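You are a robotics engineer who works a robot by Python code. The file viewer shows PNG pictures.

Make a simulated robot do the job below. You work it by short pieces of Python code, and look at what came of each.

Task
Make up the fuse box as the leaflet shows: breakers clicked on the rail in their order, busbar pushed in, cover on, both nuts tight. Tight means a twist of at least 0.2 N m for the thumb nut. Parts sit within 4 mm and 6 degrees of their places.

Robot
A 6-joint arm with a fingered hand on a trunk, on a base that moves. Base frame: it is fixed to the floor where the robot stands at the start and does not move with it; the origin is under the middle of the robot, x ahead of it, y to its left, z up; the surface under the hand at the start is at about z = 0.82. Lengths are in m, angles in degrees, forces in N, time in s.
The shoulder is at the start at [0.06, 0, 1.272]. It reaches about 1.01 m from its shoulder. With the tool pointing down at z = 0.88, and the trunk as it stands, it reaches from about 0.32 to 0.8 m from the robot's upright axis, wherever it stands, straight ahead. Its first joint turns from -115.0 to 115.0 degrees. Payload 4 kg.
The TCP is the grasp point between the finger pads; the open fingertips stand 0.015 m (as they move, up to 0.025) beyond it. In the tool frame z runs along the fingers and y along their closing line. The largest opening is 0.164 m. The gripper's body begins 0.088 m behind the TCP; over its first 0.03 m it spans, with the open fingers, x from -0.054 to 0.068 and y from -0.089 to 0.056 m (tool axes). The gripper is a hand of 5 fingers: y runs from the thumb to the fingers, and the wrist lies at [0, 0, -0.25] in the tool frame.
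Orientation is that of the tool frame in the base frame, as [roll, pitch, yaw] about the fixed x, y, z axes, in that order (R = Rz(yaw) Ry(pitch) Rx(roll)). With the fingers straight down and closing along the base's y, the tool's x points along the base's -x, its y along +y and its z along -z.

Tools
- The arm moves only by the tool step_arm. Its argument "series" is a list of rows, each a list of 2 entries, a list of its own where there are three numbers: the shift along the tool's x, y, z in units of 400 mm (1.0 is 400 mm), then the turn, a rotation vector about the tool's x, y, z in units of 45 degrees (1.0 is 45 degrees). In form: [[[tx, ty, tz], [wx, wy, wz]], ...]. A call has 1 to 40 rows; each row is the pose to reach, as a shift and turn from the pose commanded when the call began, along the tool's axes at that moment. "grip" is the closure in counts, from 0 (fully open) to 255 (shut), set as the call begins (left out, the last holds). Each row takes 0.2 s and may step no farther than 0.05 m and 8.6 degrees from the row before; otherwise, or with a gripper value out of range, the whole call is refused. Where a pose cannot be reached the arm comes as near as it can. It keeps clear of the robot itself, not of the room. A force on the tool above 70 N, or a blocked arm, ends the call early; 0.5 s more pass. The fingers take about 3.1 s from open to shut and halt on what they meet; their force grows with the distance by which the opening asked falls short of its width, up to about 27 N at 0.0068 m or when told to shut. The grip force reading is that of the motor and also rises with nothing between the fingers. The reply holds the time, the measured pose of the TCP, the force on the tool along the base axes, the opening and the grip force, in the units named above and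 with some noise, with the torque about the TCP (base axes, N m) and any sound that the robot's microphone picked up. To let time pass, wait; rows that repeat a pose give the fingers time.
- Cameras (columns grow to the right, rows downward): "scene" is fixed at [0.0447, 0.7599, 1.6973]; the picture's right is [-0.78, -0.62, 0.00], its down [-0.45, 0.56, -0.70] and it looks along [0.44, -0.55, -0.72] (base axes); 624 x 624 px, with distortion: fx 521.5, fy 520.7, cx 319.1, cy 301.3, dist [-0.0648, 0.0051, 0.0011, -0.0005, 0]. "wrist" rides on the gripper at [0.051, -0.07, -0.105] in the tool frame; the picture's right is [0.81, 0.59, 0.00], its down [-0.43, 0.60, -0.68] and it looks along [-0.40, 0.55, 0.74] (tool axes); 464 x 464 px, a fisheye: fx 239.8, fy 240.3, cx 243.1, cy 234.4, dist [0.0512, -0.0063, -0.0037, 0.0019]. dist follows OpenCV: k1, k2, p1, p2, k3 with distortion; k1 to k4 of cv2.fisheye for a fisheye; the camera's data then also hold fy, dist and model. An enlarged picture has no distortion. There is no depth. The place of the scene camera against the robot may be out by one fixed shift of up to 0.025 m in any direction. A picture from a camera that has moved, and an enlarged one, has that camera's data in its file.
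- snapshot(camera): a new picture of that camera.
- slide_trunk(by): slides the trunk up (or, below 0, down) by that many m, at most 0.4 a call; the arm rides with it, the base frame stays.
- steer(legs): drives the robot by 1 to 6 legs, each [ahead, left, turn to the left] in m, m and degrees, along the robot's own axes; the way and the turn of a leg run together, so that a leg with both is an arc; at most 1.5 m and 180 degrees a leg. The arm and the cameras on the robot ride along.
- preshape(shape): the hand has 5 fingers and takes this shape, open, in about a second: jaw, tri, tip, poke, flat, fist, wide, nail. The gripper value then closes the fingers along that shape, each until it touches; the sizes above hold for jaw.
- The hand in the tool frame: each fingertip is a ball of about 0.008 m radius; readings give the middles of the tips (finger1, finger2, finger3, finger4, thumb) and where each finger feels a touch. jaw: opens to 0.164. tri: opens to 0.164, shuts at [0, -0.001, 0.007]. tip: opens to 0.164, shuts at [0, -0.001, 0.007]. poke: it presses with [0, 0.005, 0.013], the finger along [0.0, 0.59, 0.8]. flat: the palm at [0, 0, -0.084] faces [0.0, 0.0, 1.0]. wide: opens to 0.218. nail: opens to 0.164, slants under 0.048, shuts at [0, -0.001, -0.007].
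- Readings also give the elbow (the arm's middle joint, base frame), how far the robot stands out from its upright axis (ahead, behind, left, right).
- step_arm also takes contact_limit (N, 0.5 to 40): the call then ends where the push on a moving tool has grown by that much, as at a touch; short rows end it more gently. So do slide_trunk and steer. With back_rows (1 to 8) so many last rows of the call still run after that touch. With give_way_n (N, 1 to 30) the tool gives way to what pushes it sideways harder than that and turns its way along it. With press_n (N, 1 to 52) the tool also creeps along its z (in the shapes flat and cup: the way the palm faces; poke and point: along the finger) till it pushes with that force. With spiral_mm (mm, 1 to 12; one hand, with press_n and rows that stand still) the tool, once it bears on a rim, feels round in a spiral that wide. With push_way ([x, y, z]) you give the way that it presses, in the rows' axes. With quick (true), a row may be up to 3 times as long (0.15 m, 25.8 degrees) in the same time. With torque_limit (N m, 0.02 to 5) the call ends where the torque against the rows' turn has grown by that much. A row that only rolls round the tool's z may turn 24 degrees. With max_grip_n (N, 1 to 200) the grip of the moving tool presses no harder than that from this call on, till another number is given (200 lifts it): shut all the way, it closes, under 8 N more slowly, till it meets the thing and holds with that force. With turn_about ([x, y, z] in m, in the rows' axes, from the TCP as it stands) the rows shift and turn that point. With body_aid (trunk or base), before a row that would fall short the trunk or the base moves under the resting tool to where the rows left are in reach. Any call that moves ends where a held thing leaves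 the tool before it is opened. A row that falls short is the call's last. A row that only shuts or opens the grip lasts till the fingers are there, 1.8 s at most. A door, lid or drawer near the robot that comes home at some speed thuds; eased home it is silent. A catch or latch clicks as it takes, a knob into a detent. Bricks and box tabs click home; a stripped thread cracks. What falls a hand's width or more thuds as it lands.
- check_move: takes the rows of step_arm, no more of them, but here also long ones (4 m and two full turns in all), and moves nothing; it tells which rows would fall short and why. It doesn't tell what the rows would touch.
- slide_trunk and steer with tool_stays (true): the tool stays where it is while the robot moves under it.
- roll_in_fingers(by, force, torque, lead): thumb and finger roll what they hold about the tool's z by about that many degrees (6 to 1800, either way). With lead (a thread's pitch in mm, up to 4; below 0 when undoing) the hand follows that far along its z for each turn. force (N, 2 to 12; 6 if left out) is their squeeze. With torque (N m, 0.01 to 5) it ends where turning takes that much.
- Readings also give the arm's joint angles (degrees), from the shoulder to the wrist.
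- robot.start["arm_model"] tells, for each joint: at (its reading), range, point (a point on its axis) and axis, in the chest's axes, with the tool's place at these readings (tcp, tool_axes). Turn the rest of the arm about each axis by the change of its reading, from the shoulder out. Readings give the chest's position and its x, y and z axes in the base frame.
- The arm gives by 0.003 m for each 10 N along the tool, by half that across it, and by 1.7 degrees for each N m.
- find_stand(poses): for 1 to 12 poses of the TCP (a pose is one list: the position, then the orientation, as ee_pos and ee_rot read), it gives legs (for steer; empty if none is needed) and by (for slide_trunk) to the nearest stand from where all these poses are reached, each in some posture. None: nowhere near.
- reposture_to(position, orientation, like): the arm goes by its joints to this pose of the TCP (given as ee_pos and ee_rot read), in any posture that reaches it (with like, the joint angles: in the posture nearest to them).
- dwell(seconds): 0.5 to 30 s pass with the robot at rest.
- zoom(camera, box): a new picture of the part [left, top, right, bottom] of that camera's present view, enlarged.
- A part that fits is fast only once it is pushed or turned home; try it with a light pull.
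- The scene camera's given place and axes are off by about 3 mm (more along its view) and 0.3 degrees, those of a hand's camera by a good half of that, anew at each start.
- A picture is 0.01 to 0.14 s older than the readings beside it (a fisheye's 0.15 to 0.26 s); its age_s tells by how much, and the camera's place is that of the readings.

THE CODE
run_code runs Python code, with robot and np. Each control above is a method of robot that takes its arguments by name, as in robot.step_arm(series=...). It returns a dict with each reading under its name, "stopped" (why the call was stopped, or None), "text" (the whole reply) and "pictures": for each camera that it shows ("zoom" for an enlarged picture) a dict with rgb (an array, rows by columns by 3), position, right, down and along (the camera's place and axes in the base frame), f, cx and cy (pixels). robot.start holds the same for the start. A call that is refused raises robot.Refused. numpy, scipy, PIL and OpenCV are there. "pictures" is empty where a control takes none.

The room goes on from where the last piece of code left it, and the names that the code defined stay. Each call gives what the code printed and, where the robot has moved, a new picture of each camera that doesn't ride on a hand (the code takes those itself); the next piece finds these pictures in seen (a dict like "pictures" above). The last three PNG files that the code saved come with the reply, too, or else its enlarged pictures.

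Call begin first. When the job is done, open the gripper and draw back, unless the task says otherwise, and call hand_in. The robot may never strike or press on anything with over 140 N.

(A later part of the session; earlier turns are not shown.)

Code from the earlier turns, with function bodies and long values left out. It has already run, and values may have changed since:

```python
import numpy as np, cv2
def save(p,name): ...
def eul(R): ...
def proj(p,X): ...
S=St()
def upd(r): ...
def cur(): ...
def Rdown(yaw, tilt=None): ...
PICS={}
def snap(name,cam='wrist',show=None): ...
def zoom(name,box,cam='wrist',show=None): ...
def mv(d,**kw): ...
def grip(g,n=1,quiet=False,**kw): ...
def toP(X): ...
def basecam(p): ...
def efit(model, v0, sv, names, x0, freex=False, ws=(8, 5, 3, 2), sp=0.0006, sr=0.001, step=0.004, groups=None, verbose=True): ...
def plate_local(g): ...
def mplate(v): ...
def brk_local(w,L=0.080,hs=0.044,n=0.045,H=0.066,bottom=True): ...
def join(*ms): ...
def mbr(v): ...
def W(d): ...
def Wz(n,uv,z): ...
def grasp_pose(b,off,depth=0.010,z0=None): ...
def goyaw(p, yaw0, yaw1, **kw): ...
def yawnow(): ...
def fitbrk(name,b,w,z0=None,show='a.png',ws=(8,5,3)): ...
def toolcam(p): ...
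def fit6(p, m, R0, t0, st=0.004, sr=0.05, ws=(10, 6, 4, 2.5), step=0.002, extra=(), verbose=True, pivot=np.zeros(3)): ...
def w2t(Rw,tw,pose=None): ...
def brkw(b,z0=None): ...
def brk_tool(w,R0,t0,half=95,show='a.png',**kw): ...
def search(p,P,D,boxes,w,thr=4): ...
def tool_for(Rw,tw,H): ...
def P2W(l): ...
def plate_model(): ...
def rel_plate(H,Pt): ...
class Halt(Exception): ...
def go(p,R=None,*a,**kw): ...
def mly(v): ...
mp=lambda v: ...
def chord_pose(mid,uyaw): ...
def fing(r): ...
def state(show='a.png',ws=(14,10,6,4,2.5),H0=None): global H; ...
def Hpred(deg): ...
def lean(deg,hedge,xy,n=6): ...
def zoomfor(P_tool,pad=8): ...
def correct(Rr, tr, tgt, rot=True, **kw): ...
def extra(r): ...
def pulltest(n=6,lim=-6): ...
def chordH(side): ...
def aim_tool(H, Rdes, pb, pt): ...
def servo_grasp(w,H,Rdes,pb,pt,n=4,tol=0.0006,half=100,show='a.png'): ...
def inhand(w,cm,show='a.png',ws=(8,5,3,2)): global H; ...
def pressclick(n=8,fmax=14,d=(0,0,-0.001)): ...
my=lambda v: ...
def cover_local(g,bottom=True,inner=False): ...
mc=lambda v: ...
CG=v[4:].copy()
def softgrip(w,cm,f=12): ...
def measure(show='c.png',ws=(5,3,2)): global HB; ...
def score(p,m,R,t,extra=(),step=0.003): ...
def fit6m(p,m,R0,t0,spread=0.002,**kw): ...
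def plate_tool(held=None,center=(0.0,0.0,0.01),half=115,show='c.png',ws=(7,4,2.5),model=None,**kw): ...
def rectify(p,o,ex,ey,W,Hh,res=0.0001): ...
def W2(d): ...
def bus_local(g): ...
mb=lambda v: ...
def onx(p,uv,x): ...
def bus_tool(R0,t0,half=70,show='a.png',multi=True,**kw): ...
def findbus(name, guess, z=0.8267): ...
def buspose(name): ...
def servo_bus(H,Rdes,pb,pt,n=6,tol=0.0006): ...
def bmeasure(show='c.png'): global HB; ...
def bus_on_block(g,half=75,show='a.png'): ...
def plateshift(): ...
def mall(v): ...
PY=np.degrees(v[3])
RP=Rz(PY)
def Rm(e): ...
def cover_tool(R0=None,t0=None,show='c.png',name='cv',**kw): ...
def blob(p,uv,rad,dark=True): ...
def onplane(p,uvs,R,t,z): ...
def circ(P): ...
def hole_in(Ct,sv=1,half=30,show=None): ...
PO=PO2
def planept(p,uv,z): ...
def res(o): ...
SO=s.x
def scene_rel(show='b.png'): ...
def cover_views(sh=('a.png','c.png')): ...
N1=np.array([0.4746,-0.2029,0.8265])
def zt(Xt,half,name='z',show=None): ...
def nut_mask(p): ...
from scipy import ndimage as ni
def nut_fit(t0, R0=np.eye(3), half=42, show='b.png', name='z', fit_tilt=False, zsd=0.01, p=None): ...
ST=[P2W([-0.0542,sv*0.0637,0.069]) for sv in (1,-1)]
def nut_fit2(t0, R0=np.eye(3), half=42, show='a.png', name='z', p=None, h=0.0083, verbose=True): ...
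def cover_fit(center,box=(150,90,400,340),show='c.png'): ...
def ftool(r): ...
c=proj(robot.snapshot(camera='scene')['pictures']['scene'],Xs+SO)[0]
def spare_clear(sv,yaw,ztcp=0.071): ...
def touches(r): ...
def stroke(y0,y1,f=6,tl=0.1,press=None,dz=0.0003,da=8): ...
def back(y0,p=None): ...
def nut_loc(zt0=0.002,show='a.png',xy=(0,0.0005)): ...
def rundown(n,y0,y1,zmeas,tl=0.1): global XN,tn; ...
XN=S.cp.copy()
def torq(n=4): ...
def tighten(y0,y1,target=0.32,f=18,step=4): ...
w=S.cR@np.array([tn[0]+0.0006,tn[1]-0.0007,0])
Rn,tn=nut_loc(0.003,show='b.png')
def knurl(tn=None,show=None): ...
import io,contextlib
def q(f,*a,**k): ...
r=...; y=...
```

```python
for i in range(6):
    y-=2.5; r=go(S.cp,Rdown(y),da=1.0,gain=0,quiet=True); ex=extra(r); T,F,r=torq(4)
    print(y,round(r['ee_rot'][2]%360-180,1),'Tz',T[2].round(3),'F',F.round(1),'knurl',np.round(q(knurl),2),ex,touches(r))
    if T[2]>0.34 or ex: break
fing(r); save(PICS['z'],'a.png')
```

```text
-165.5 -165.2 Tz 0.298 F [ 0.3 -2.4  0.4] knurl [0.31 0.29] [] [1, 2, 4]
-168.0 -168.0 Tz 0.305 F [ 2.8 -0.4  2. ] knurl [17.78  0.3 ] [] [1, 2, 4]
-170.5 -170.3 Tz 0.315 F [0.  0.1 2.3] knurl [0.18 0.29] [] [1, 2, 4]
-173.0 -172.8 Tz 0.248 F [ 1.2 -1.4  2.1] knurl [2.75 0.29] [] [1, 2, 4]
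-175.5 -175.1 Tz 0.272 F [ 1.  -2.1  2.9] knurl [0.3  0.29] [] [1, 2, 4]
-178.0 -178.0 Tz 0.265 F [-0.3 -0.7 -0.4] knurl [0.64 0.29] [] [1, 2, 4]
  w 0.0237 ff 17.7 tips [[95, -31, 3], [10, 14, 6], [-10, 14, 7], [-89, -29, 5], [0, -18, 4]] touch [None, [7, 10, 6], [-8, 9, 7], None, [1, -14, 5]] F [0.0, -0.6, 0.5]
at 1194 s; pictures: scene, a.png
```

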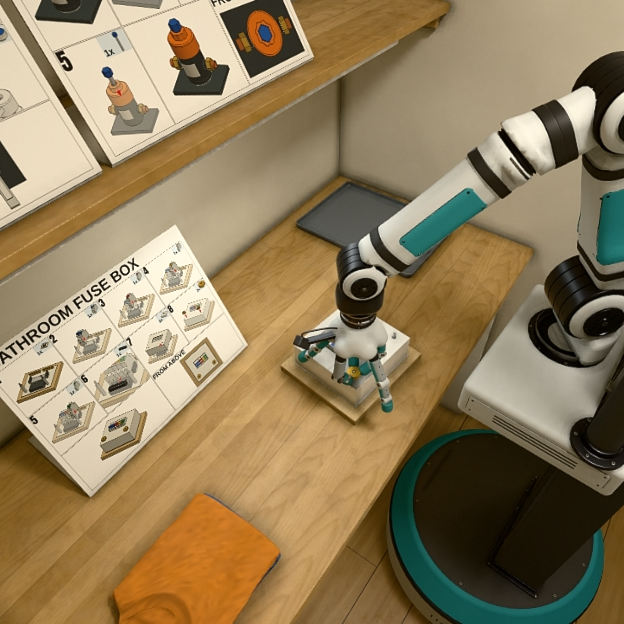

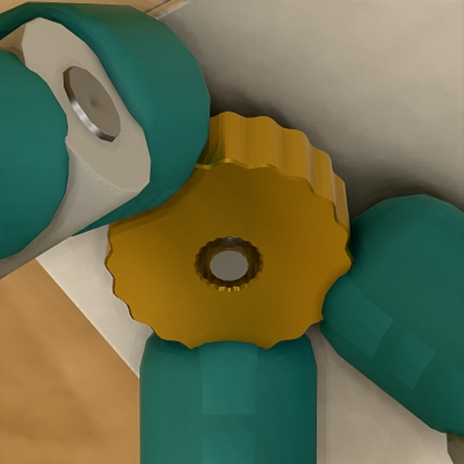

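```python
r=grip(180,n=3,max_grip_n=200); fing(r); print(extra(r))
r=mv([0,0,0.04],ds=0.01,hold=1,contact_limit=5)
r=go(P2W([-0.02,0.02,0.125]),Rdown(PY-90),ds=0.02,hold=1)
Cw=cover_fit([0,0,0.055],box=(130,30,380,280),show=None); pm,Rq=cur(); print('cover',RP.T@((pm+S.cp)/2+S.cR@Cw[1]-PO)*1000,eul(S.cR@Cw[0]))
zoom('sc',[295,290,415,410],'scene','c.png')
r=go([0.47,-0.05,0.95],Rdown(-45),ds=0.03)
r=go([N1[0],N1[1],0.90],Rdown(0),ds=0.025)
r=go([N1[0],N1[1],0.865],Rdown(0),ds=0.015,hold=1); fing(r)
snap('w_a','wrist','a.png')
Rn,tn=nut_fit([0.0005,0.002,0.029],show='b.png',half=55)
```

```text
t 1195.7 pos [0.3491, 0.2723, 0.9118] rot [179.8, 0.1, 1.5] F [1.0, 0.6, 0.2] T [0.01, -0.02, -0.01] w 0.0473 ff 0.1 stop None
  w 0.0473 ff 0.1 tips [[114, -37, -11], [19, 26, 6], [-19, 26, 6], [-112, -36, -11], [0, -32, 7]] touch [None, [20, 22, 16], [-18, 26, 16], None, None] F [-0.22, 0.17, 0.23]
[]
t 1197.8 pos [0.349, 0.2718, 0.9517] rot [179.9, 0.1, 1.5] F [-0.3, -0.3, -0.4] T [-0.03, -0.02, 0.03] w 0.0482 ff 0.0 stop None
t 1200.5 pos [0.3809, 0.2267, 0.9658] rot [179.7, 0.1, 86.1] F [-0.5, -0.6, -0.4] T [0.02, 0.03, 0.01] w 0.0482 ff 0.1 stop None
inliers 243
cover [ 0.4078 -0.3467 -0.6323] [-0.2469 -0.0651 -3.4459]
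t 1203.3 pos [0.4691, -0.0521, 0.9488] rot [179.8, -0.3, 134.7] F [0.8, -0.3, -0.9] T [0.03, 0.03, -0.01] w 0.0482 ff 0.1 stop None
t 1205.9 pos [0.4726, -0.203, 0.8987] rot [-179.9, 0.2, 179.8] F [0.6, 0.5, -0.7] T [0.01, 0.01, 0.02] w 0.0482 ff 0.0 stop None
t 1207.2 pos [0.4736, -0.2014, 0.8635] rot [-179.9, 0.1, 179.8] F [-0.8, -0.1, 0.6] T [-0.02, 0.03, 0.01] w 0.0482 ff 0.2 stop None
  w 0.0482 ff 0.2 tips [[112, -36, -10], [19, 26, 5], [-19, 26, 6], [-110, -35, -8], [0, -32, 7]] touch [] F [-0.8, -0.1, 0.6]
nut top in tool [14.81 44.8  73.2 ] tilt [-0.  0.] h 125.64 n 292 rms 27.15
at 1207 s; pictures: scene, c.png, a.png, b.png
```

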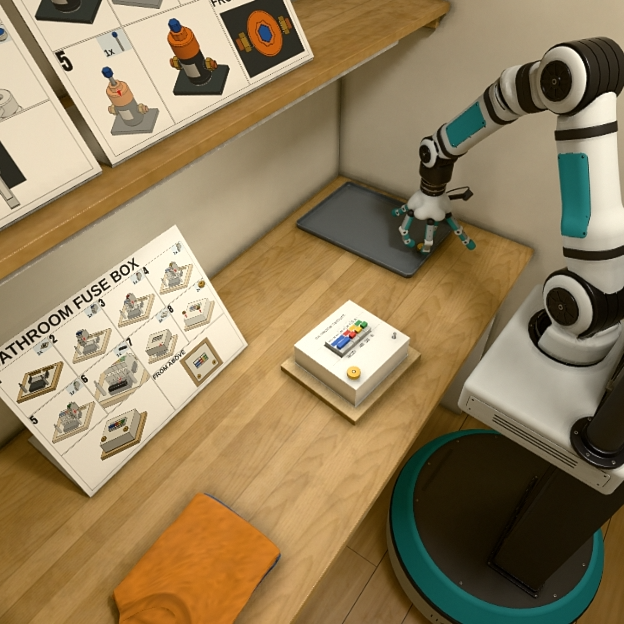

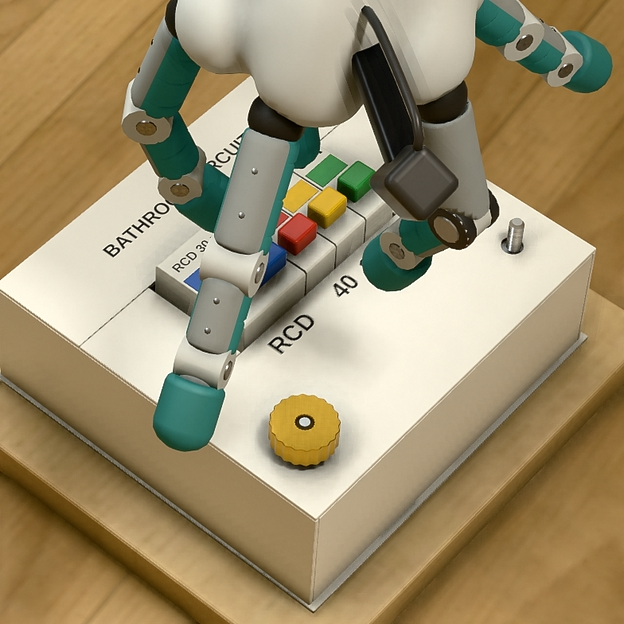

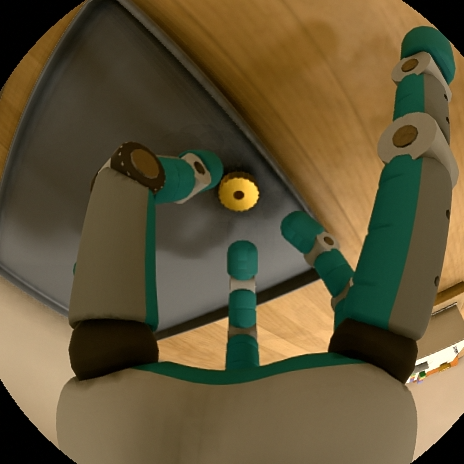

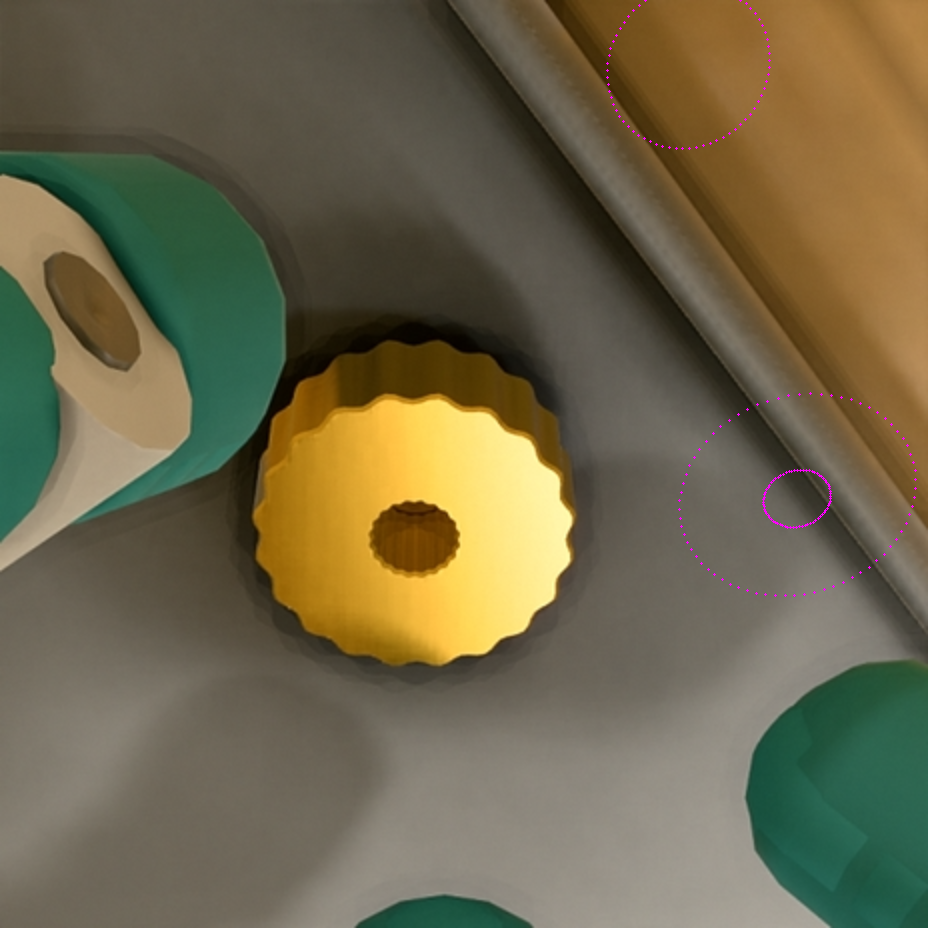

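```python
p=toolcam(PICS['z'])
Rn,tn=nut_fit2(planept(p,(207,269.5),0.026),p=p,h=0.0087)
for uv in ((530,105),(760,405),(900,590)): print(planept(p,np.array(uv)/2,0.0275)*1000)
for uv in ((552,0),(927,500)): print('outer',planept(p,np.array(uv)/2,0.0275)*1000)
```

```text
nut top [-2.74 -0.95 24.97] tilt [-0.2  1.1  0. ] bottom [-2.52 -0.9  35.96] n 218 rms 1.48
[ 24.1879 -23.3475  27.5   ]
[25.5437  6.604  27.5   ]
[26.4301 28.8634 27.5   ]
outer [ 29.3609 -28.3109  27.5   ]
outer [32.2403 22.156  27.5   ]
at 1207 s; pictures: a.png
```

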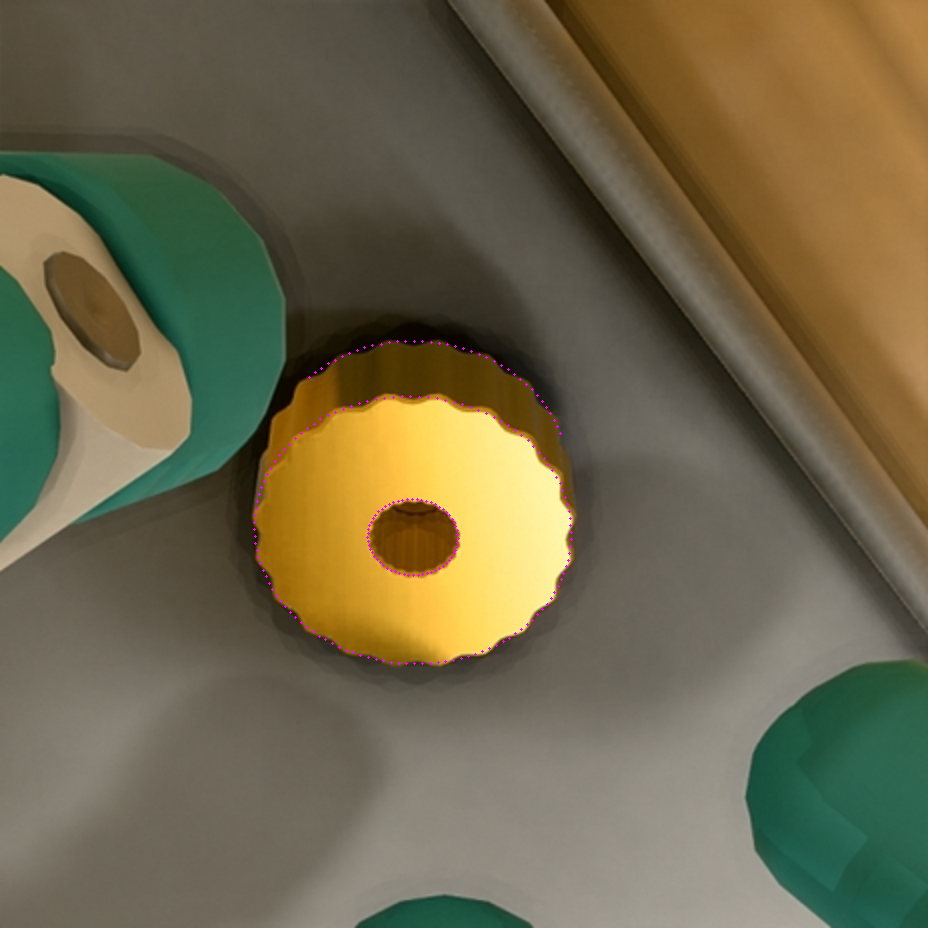

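```python
X=S.cp+S.cR@np.array([tn[0]+0.0006,tn[1]-0.0007,0]); 
r=go([X[0],X[1],0.848],Rdown(-16),ds=0.006,da=5,grip=192,hold=1,gain=0)
Rn,tn=nut_loc(0.0095,show=None)
w=S.cR@np.array([tn[0]+0.0006,tn[1]-0.0007,0]); r=mv(0.7*w+[0,0,-0.006],ds=0.002,hold=1,contact_limit=3,grip=200)
for i in range(8):
    r=mv([0,0,-0.0008],hold=2,quiet=True); print(round(S.cp[2],4),r['ee_pos'],r['mean force'],touches(r))
    if r['mean force'][2]>1.5: break
Rn,tn=nut_loc(0.001,show='a.png')
r=grip(255,n=5,max_grip_n=6); fing(r)
Rn,tn=nut_loc(0.001,show=None)
for i in range(2):
    r=mv([0,0,0.005],ds=0.002,hold=1); fing(r)
r=upd(robot.dwell(seconds=3)); fing(r)
Rn,tn=nut_loc(0.002,show='b.png')
```

```text
t 1208.6 pos [0.4752, -0.2047, 0.8492] rot [-180.0, -0.3, 163.9] F [-0.4, 0.1, -0.2] T [0.01, 0.0, 0.0] w 0.0404 ff 0.3 stop None
nut top [ 0.84  1.18 10.08] tilt [0.1 0.1 0. ] bottom [ 0.87  1.17 21.08] n 227 rms 1.98
t 1209.8 pos [0.4745, -0.2045, 0.8412] rot [-180.0, -0.3, 163.9] F [0.6, 0.5, -1.2] T [-0.01, 0.0, 0.0] w 0.0364 ff 0.2 stop None
0.8412 [0.4746, -0.2038, 0.8414] [-0.01, -0.17, -0.31] []
0.8404 [0.4746, -0.2038, 0.8414] [-0.38, 0.2, -0.11] []
0.8396 [0.4751, -0.2042, 0.8392] [-0.14, 0.37, -0.06] []
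0.8388 [0.4754, -0.2047, 0.8387] [-0.23, 0.14, 0.95] [2]
0.838 [0.4737, -0.2046, 0.8395] [0.36, -0.2, 2.09] [2]
nut top [-1.17  0.48  1.62] tilt [ 0.6 -0.4  0. ] bottom [-1.23  0.36 12.62] n 209 rms 2.1
t 1215.8 pos [0.4735, -0.2044, 0.8412] rot [-180.0, -0.2, 163.9] F [1.8, -0.6, 1.9] T [-0.01, -0.06, -0.04] w 0.0208 ff 6.0 stop None
  w 0.0208 ff 6.0 tips [[97, -31, 2], [10, 15, 6], [-10, 15, 7], [-100, -33, -1], [0, -19, 7]] touch [None, [7, 9, 6], [-8, 11, 10], None, [-1, -14, 8]] F [0.44, 0.28, 3.37]
nut top [-0.89 -0.34  2.08] tilt [1.7 0.1 0. ] bottom [-0.87 -0.67 13.07] n 134 rms 2.04
t 1216.8 pos [0.4751, -0.203, 0.8428] rot [-180.0, -0.3, 163.9] F [0.1, -0.3, -0.2] T [-0.01, 0.02, -0.03] w 0.0218 ff 6.0 stop None
  w 0.0218 ff 6.0 tips [[90, -29, 4], [11, 15, 6], [-10, 15, 7], [-100, -33, -1], [0, -19, 6]] touch [None, [7, 10, 6], [-7, 11, 7], None, [0, -13, 6]] F [0.1, -0.3, -0.2]
t 1217.8 pos [0.4746, -0.2017, 0.8491] rot [-180.0, -0.3, 163.9] F [1.0, 0.0, -0.8] T [-0.02, 0.03, 0.03] w 0.0218 ff 5.9 stop None
  w 0.0218 ff 5.9 tips [[89, -29, 5], [10, 14, 6], [-11, 15, 7], [-100, -33, -1], [0, -19, 6]] touch [None, [7, 9, 6], [-7, 9, 7], None, [0, -13, 6]] F [1.0, 0.0, -0.8]
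  w 0.0213 ff 6.1 tips [[89, -29, 5], [10, 14, 6], [-10, 14, 8], [-100, -33, -1], [0, -19, 6]] touch [None, [8, 9, 6], [-7, 10, 6], None, [1, -12, 6]] F [-0.12, 0.03, -0.62]
nut top [-0.93 -0.11  2.14] tilt [1.7 1.1 0. ] bottom [-0.73 -0.43 13.14] n 136 rms 2.2
at 1221 s; pictures: scene, a.png, b.png
```

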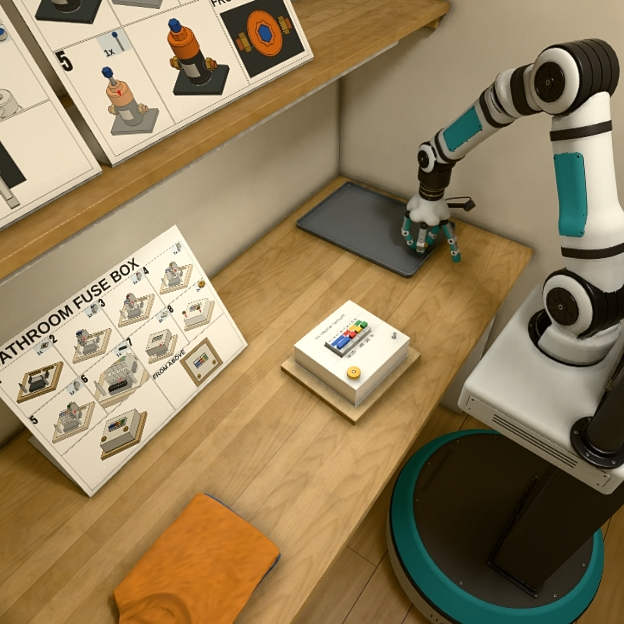

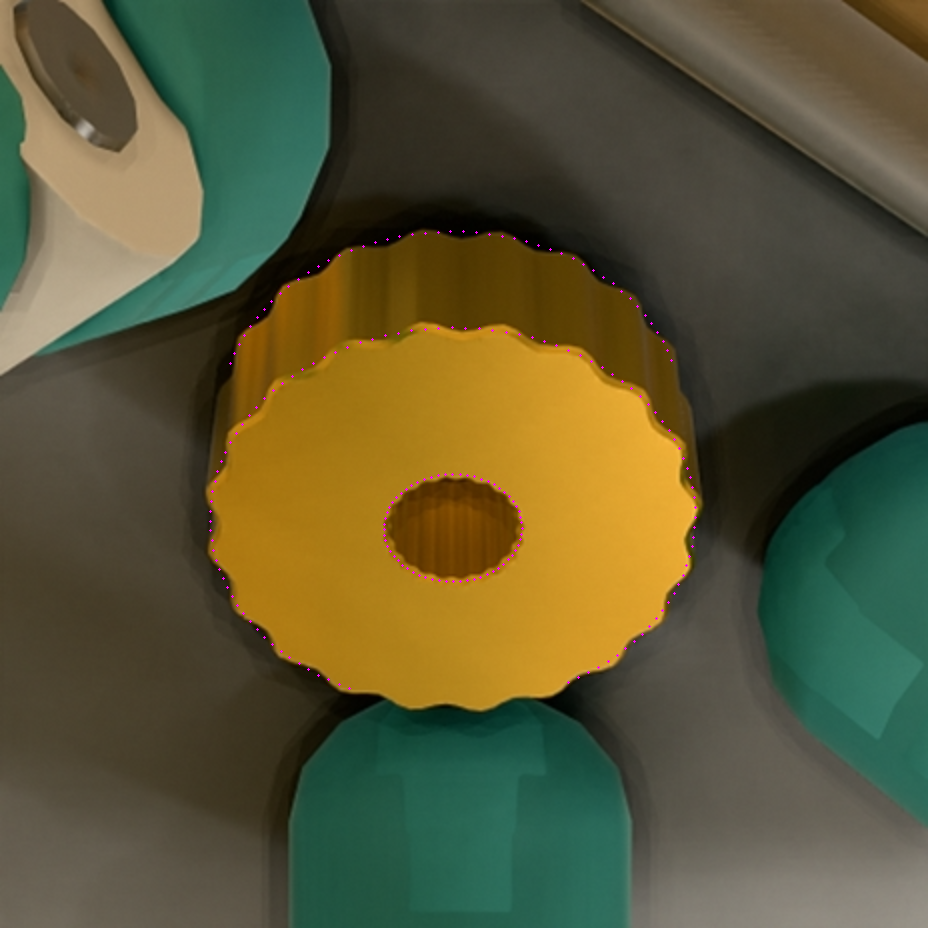

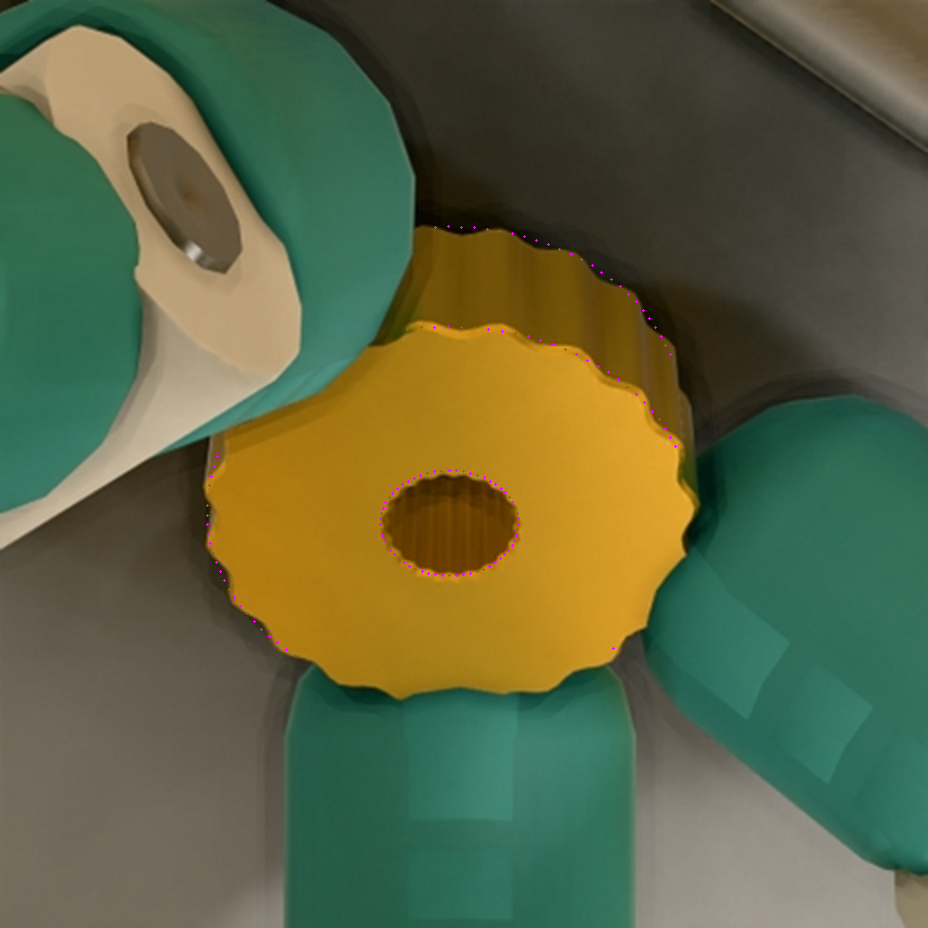

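```python
r=mv([0,0,0.02],ds=0.006)
r=go([0.42,-0.04,0.87],Rdown(-45),ds=0.014,da=4,gain=0)
r=go([0.38,0.01,0.95],Rdown(-60),ds=0.014,da=4,gain=0)
r=go([ST[1][0]-0.0005,ST[1][1],0.951],Rdown(-60),ds=0.014,da=4,hold=1); fing(r)
Rn,tn=nut_fit2(tn,h=0.0087,show='a.png')
Cw=cover_fit([-0.054,-0.063,0.055],box=(120,80,370,330)); print('hole',(Cw[1]+Cw[0]@[-0.0548,-0.0636,CG[2]])*1000)
p=zt(np.array([0,0,0.045]),22,'z2','b.png')
```

```text
t 1222.1 pos [0.4759, -0.2036, 0.8686] rot [-180.0, -0.3, 163.9] F [-0.1, 0.6, -0.7] T [-0.01, 0.0, 0.01] w 0.0214 ff 6.1 stop None
t 1225.5 pos [0.4179, -0.0391, 0.8715] rot [-179.9, 0.0, 135.2] F [0.2, 0.2, -0.4] T [0.0, -0.03, 0.01] w 0.0214 ff 5.9 stop None
t 1227.5 pos [0.3793, 0.0085, 0.9513] rot [-179.8, 0.1, 119.9] F [-0.4, -0.3, -0.6] T [-0.01, -0.01, 0.0] w 0.0207 ff 6.1 stop None
t 1230.4 pos [0.3409, 0.1462, 0.9532] rot [-179.8, 0.0, 120.0] F [0.0, -0.2, 0.2] T [0.04, -0.01, 0.01] w 0.0206 ff 6.1 stop None
  w 0.0206 ff 6.1 tips [[89, -29, 5], [11, 14, 6], [-10, 14, 6], [-100, -33, -1], [0, -19, 7]] touch [None, [8, 9, 6], [-6, 10, 6], None, [0, -12, 7]] F [0.0, -0.2, 0.2]
nut top [-0.42 -0.07  2.53] tilt [-0.7 -1.8  0. ] bottom [-0.77  0.06 13.52] n 138 rms 1.5
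inliers 145
hole [-1.6548  2.8231 57.3669]
at 1230 s; pictures: scene, a.png, c.png, b.png
```

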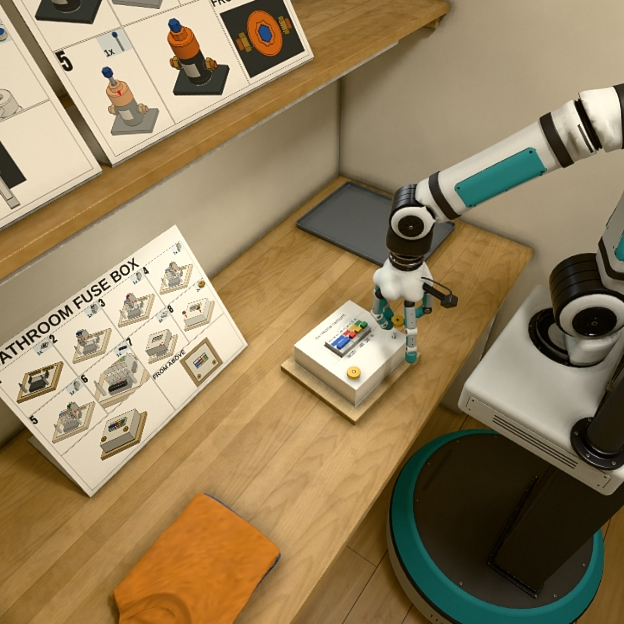

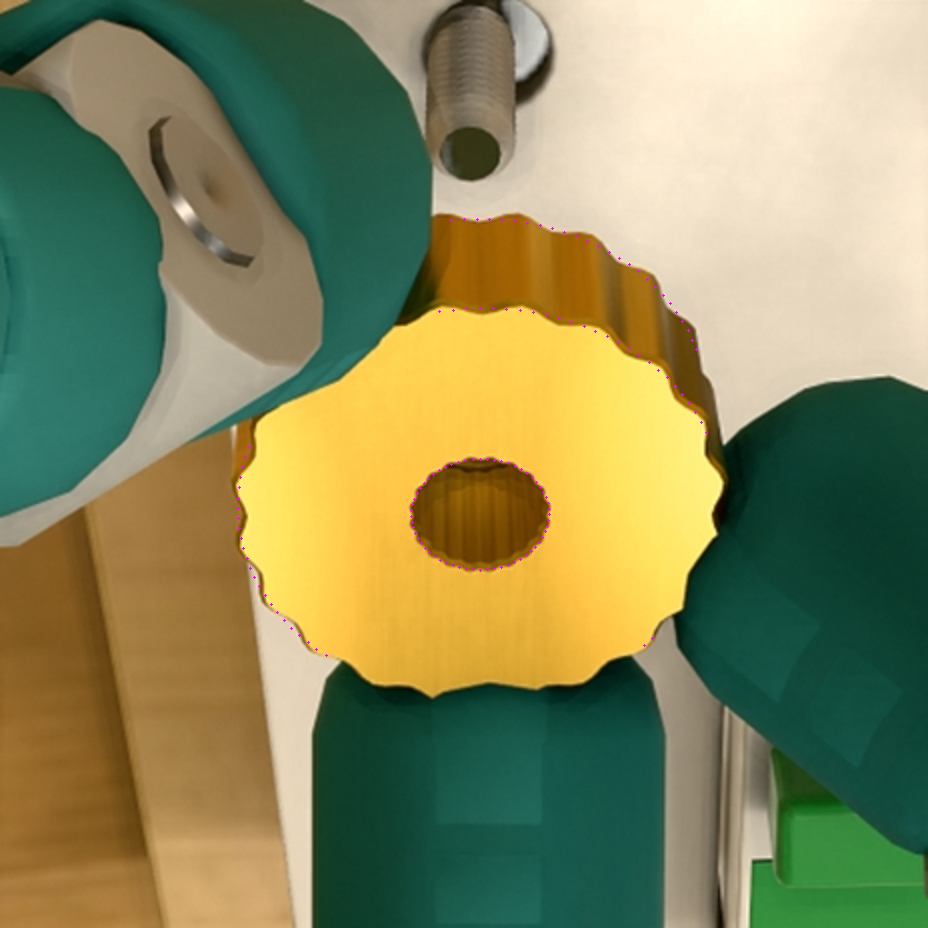

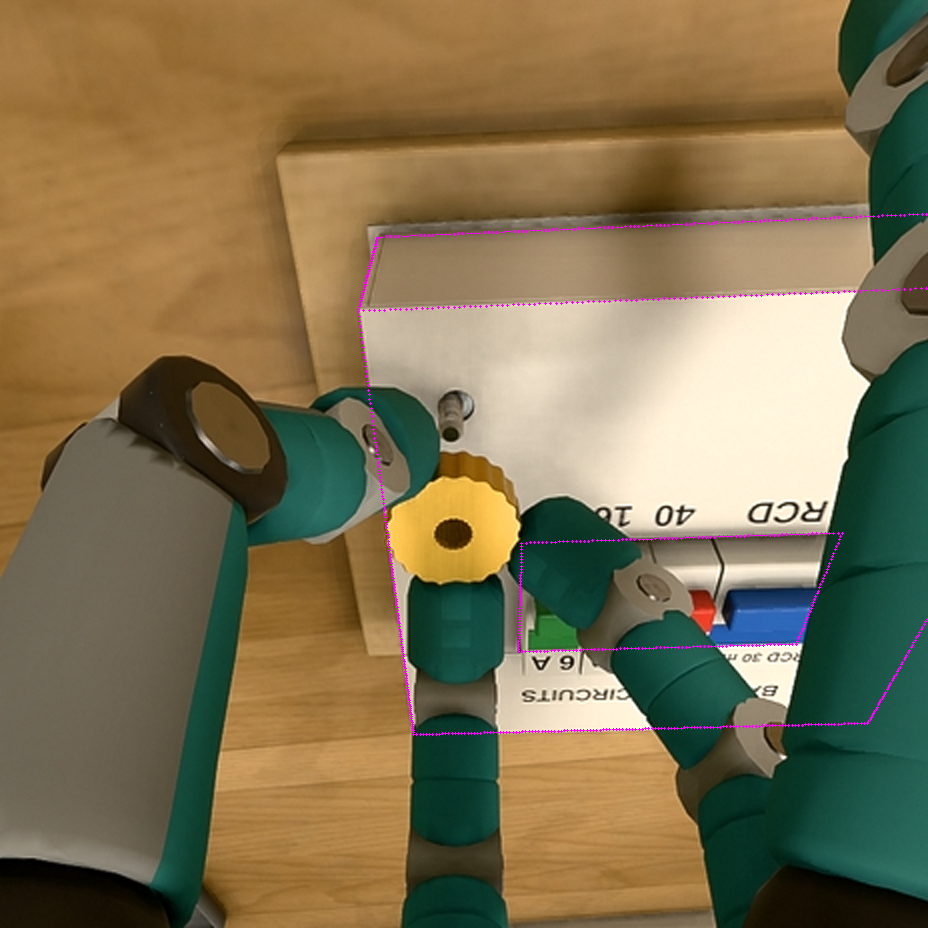

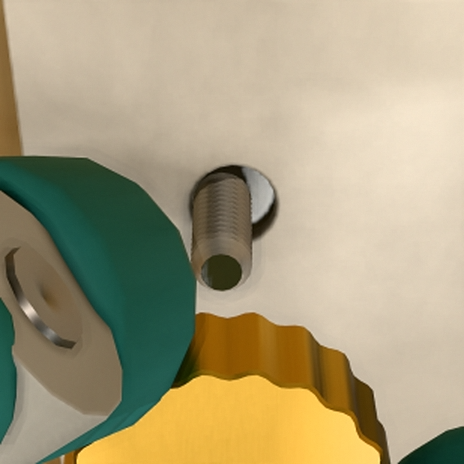

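```python
p=toolcam(PICS['z2'])
for zz in (0.041,0.042,0.043): print(planept(p,(221.5,271),zz)*1000)
s=planept(p,(221.5,271),0.042); nb=tn+Rn@[0,0,0.011]; nb[:2]=(nb[:2]+tn[:2])/2
w=S.cR@np.r_[(s-nb)[:2],0]; print(w*1000)
r=mv(w+[0,0,-0.006],ds=0.003,hold=1,quiet=True); print(r['ee_pos'],S.cp)
p=zt(np.array([0,0,0.04]),22,'z2','b.png'); Rn,tn=nut_fit2(tn,h=0.0087,show=None)
```

```text
[-1.3525  0.1562 41.    ]
[-1.7015  0.6264 42.    ]
[-2.0504  1.0967 43.    ]
[ 1.1014 -0.6443 -0.0007]
[0.3416, 0.1455, 0.9462] [0.3425 0.1455 0.9457]
nut top [-1.08  0.3   2.55] tilt [-0.8  1.9  0. ] bottom [-0.71  0.45 13.54] n 138 rms 1.46
at 1231 s; pictures: scene, b.png
```

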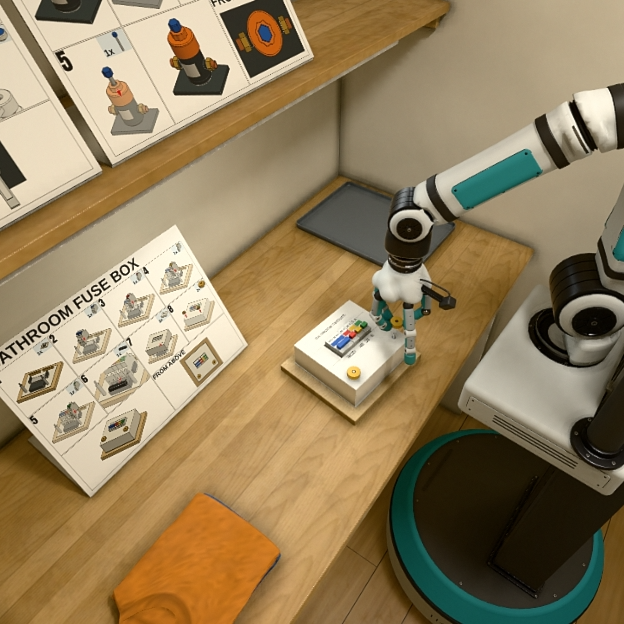

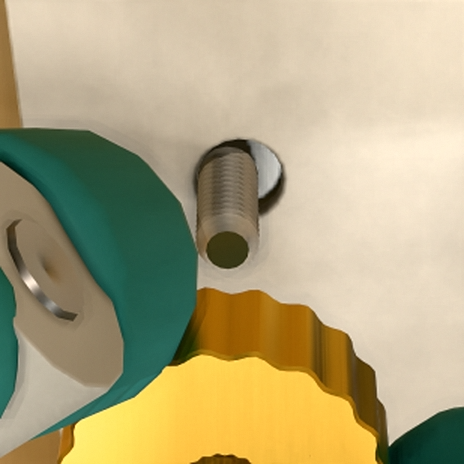

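```python
p=toolcam(PICS['z2']); s=planept(p,(227.5,249.5),0.0355); print(s*1000,planept(p,(240,178),0.0485)*1000)
w=S.cR@np.array([s[0]+0.0008,s[1]-0.0003,0]); print(w*1000)
r=mv(0.7*w+[0,0,-0.017],ds=0.004,hold=1,quiet=True,contact_limit=3); print(r['ee_pos'],r['stopped'])
for i in range(14):
    r=mv([0,0,-0.0012],ds=0.0012,hold=3,quiet=True); F=np.array(r['mean force']); print(r['ee_pos'],F,r['stopped'],extra(r))
    if r['stopped'] or F[2]>1.8: break
    if np.hypot(F[0],F[1])>0.8: r=mv(np.clip(np.r_[F[:2],0]*0.0004,-0.0006,0.0006),hold=1,quiet=True)
fing(r); Rn,tn=nut_fit2(tn,h=0.0087)
c2=proj(robot.snapshot(camera='scene')['pictures']['scene'],ST[1]+SO)[0]
zoom('sc',[c2[0]-25,c2[1]-25,c2[0]+25,c2[1]+25],'scene','c.png');
```

```text
[ 0.4836 -1.3034 35.5   ] [ 1.6001 -0.7806 48.5   ]
[-2.0304  0.31    0.0017]
[0.339, 0.1467, 0.9294] None
[0.3389, 0.1473, 0.9278] [ 0.16  0.06 -0.39] None []
[0.3409, 0.1458, 0.9272] [ 0.22 -0.23 -0.24] None []
[0.3414, 0.1453, 0.9267] [-0.16  0.01 -0.41] None []
[0.3398, 0.145, 0.9258] [ 0.06  0.24 -0.42] None []
[0.3404, 0.1451, 0.9245] [-0.05 -0.15 -0.41] None []
[0.3411, 0.1449, 0.9235] [ 0.16  0.15 -0.05] None []
[0.3421, 0.1463, 0.921] [ 0.75 -0.09 -0.19] None []
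[0.3418, 0.1444, 0.9216] [ 0.37  0.06 -0.05] None []
[0.3417, 0.1457, 0.919] [2.33 0.47 0.19] None []
[0.3421, 0.145, 0.9195] [1.73 0.01 0.47] None []
[0.3409, 0.1461, 0.9151] [ 2.74  0.12 -1.03] None []
[0.342, 0.1465, 0.9158] [-0.08 -1.51  0.46] None []
[0.3426, 0.1453, 0.9154] [0.31 1.3  3.27] None []
  w 0.0201 ff 6.4 tips [[89, -29, 5], [11, 15, 6], [-11, 14, 7], [-100, -33, -1], [0, -20, 7]] touch [None, [7, 10, 6], [-6, 10, 7], None, [0, -13, 6]] F [0.31, 1.3, 3.27]
nut top [-0.34  0.08  1.72] tilt [0.3 1.5 0. ] bottom [-0.05  0.02 12.72] n 137 rms 1.58
at 1247 s; pictures: scene, a.png, c.png
```

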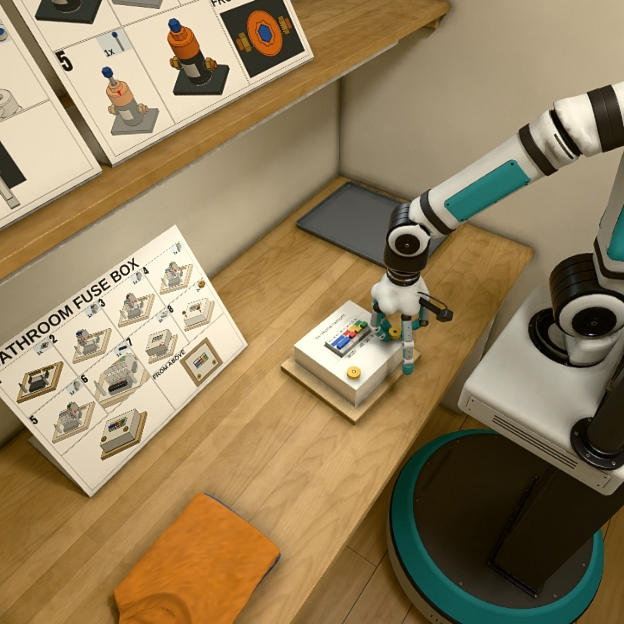

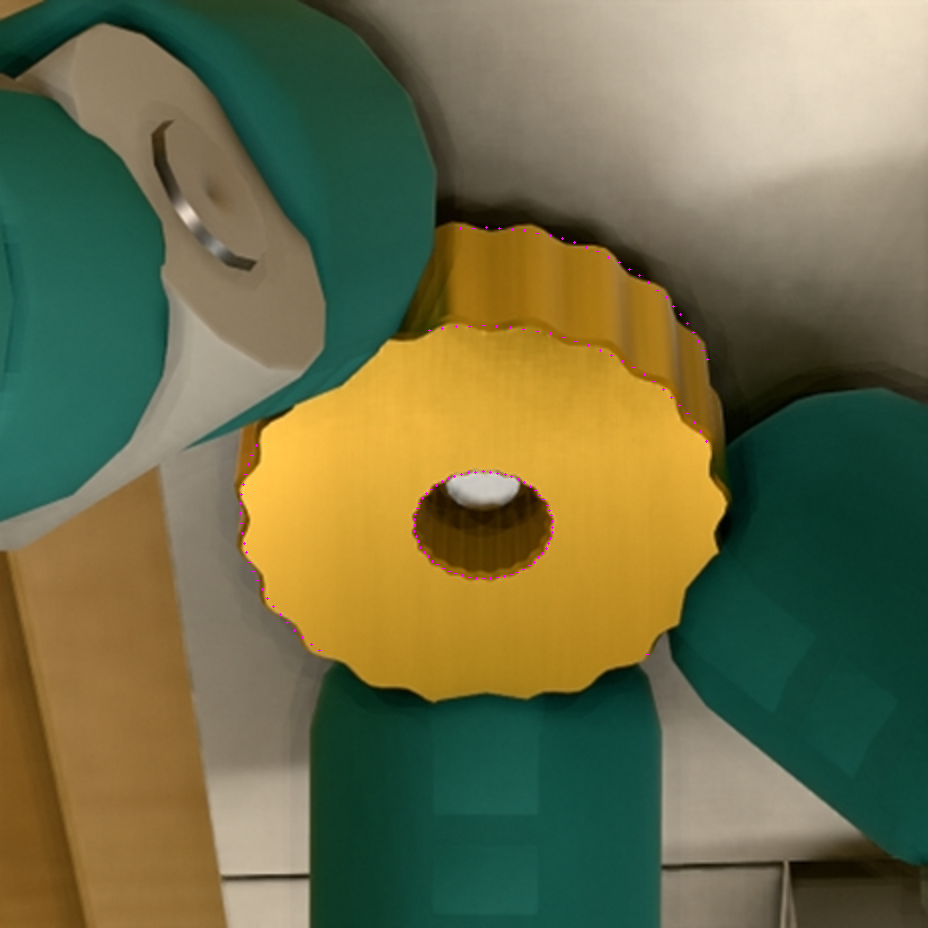

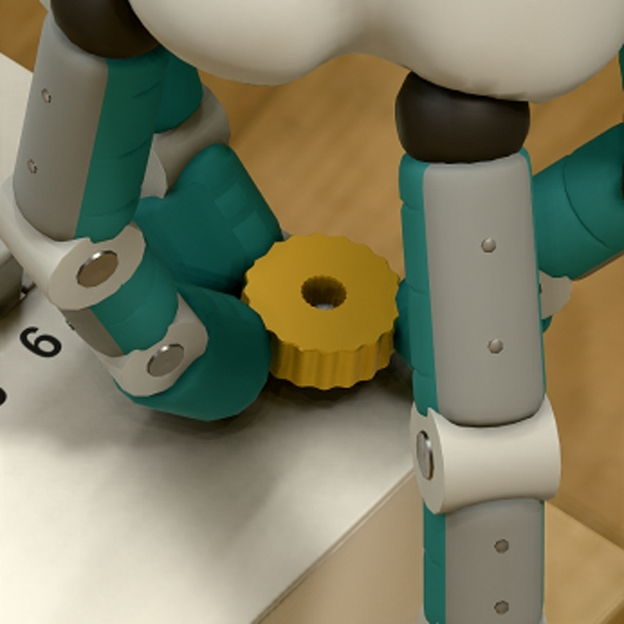

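```python
XN=S.cp.copy()
r=go(S.cp-[0,0,0.0002],Rdown(-90),da=5,gain=0,torque_limit=0.1); print(touches(r),extra(r))
XN[2]-=0.0005
r=back(10,XN); Rn,tn=nut_loc(0.002,show='b.png'); print(r['ee_pos'],r['joint angles'],touches(r))
w=S.cR@np.array([tn[0]+0.0006,tn[1]-0.0007,0]); r=mv(0.6*w,hold=1,quiet=True); XN=S.cp.copy()
r=rundown(5,10,-90,0.9135)
```

```text
t 1249.0 pos [0.3422, 0.1452, 0.9159] rot [-179.7, -0.1, 90.1] F [-1.1, 1.3, 4.0] T [-0.01, 0.05, 0.03] w 0.0208 ff 6.4 stop None
[1, 2, 4] []
nut top [-0.41  1.56  0.05] tilt [ 1.4 -0.1  0. ] bottom [-0.42  1.29 11.04] n 211 rms 1.84
[0.3411, 0.1444, 0.913] [-26.9, -4.7, 0.0, 141.2, 0.0, 43.6, -73.2] []
  yaw -90.0 pos [0.3399, 0.1454, 0.9119] F0 [0.13, -0.24, -0.03] F [0.3, 1.5, 1.1] T [-0.02, -0.03, 0.06] touch [1, 2, 4] None []
nut top [-0.78  0.2  -0.33] tilt [1.2 0.1 0. ] bottom [-0.75 -0.03 10.67] n 214 rms 1.76
0 top z 0.9124
  yaw -89.8 pos [0.3402, 0.1455, 0.9124] F0 [-0.24, -0.44, 0.26] F [-0.9, -1.6, -0.2] T [-0.02, -0.04, 0.0] touch [1, 2, 4] None []
nut top [0.21 0.95 0.44] tilt [ 1.6 -0.1  0. ] bottom [ 0.19  0.64 11.44] n 216 rms 1.84
1 top z 0.9124
  yaw -90.0 pos [0.3422, 0.1452, 0.9139] F0 [-0.17, 0.36, 0.18] F [0.6, -0.9, 1.5] T [0.0, -0.02, 0.04] touch [1, 2, 4] None []
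nut top [-0.62  1.07  0.9 ] tilt [ 1.3 -0.2  0. ] bottom [-0.65  0.82 11.9 ] n 215 rms 1.84
2 top z 0.9133
  yaw -90.3 pos [0.342, 0.1447, 0.9121] F0 [0.1, -0.27, 0.34] F [-1.4, 1.2, 0.8] T [0.0, 0.01, 0.04] touch [1, 2, 4] None []
nut top [-0.37  0.12  0.72] tilt [1.4 0.2 0. ] bottom [-0.33 -0.15 11.72] n 221 rms 1.74
3 top z 0.9117
  yaw -90.1 pos [0.3417, 0.1451, 0.9131] F0 [-0.25, -0.02, 0.38] F [1.8, -0.5, 1.4] T [0.0, -0.02, 0.05] touch [1, 2, 4] None []
nut top [-0.47 -0.58  0.6 ] tilt [ 1.2 -0.   0. ] bottom [-0.47 -0.81 11.59] n 218 rms 1.82
4 top z 0.9127
at 1303 s; pictures: scene, b.png, a.png
```

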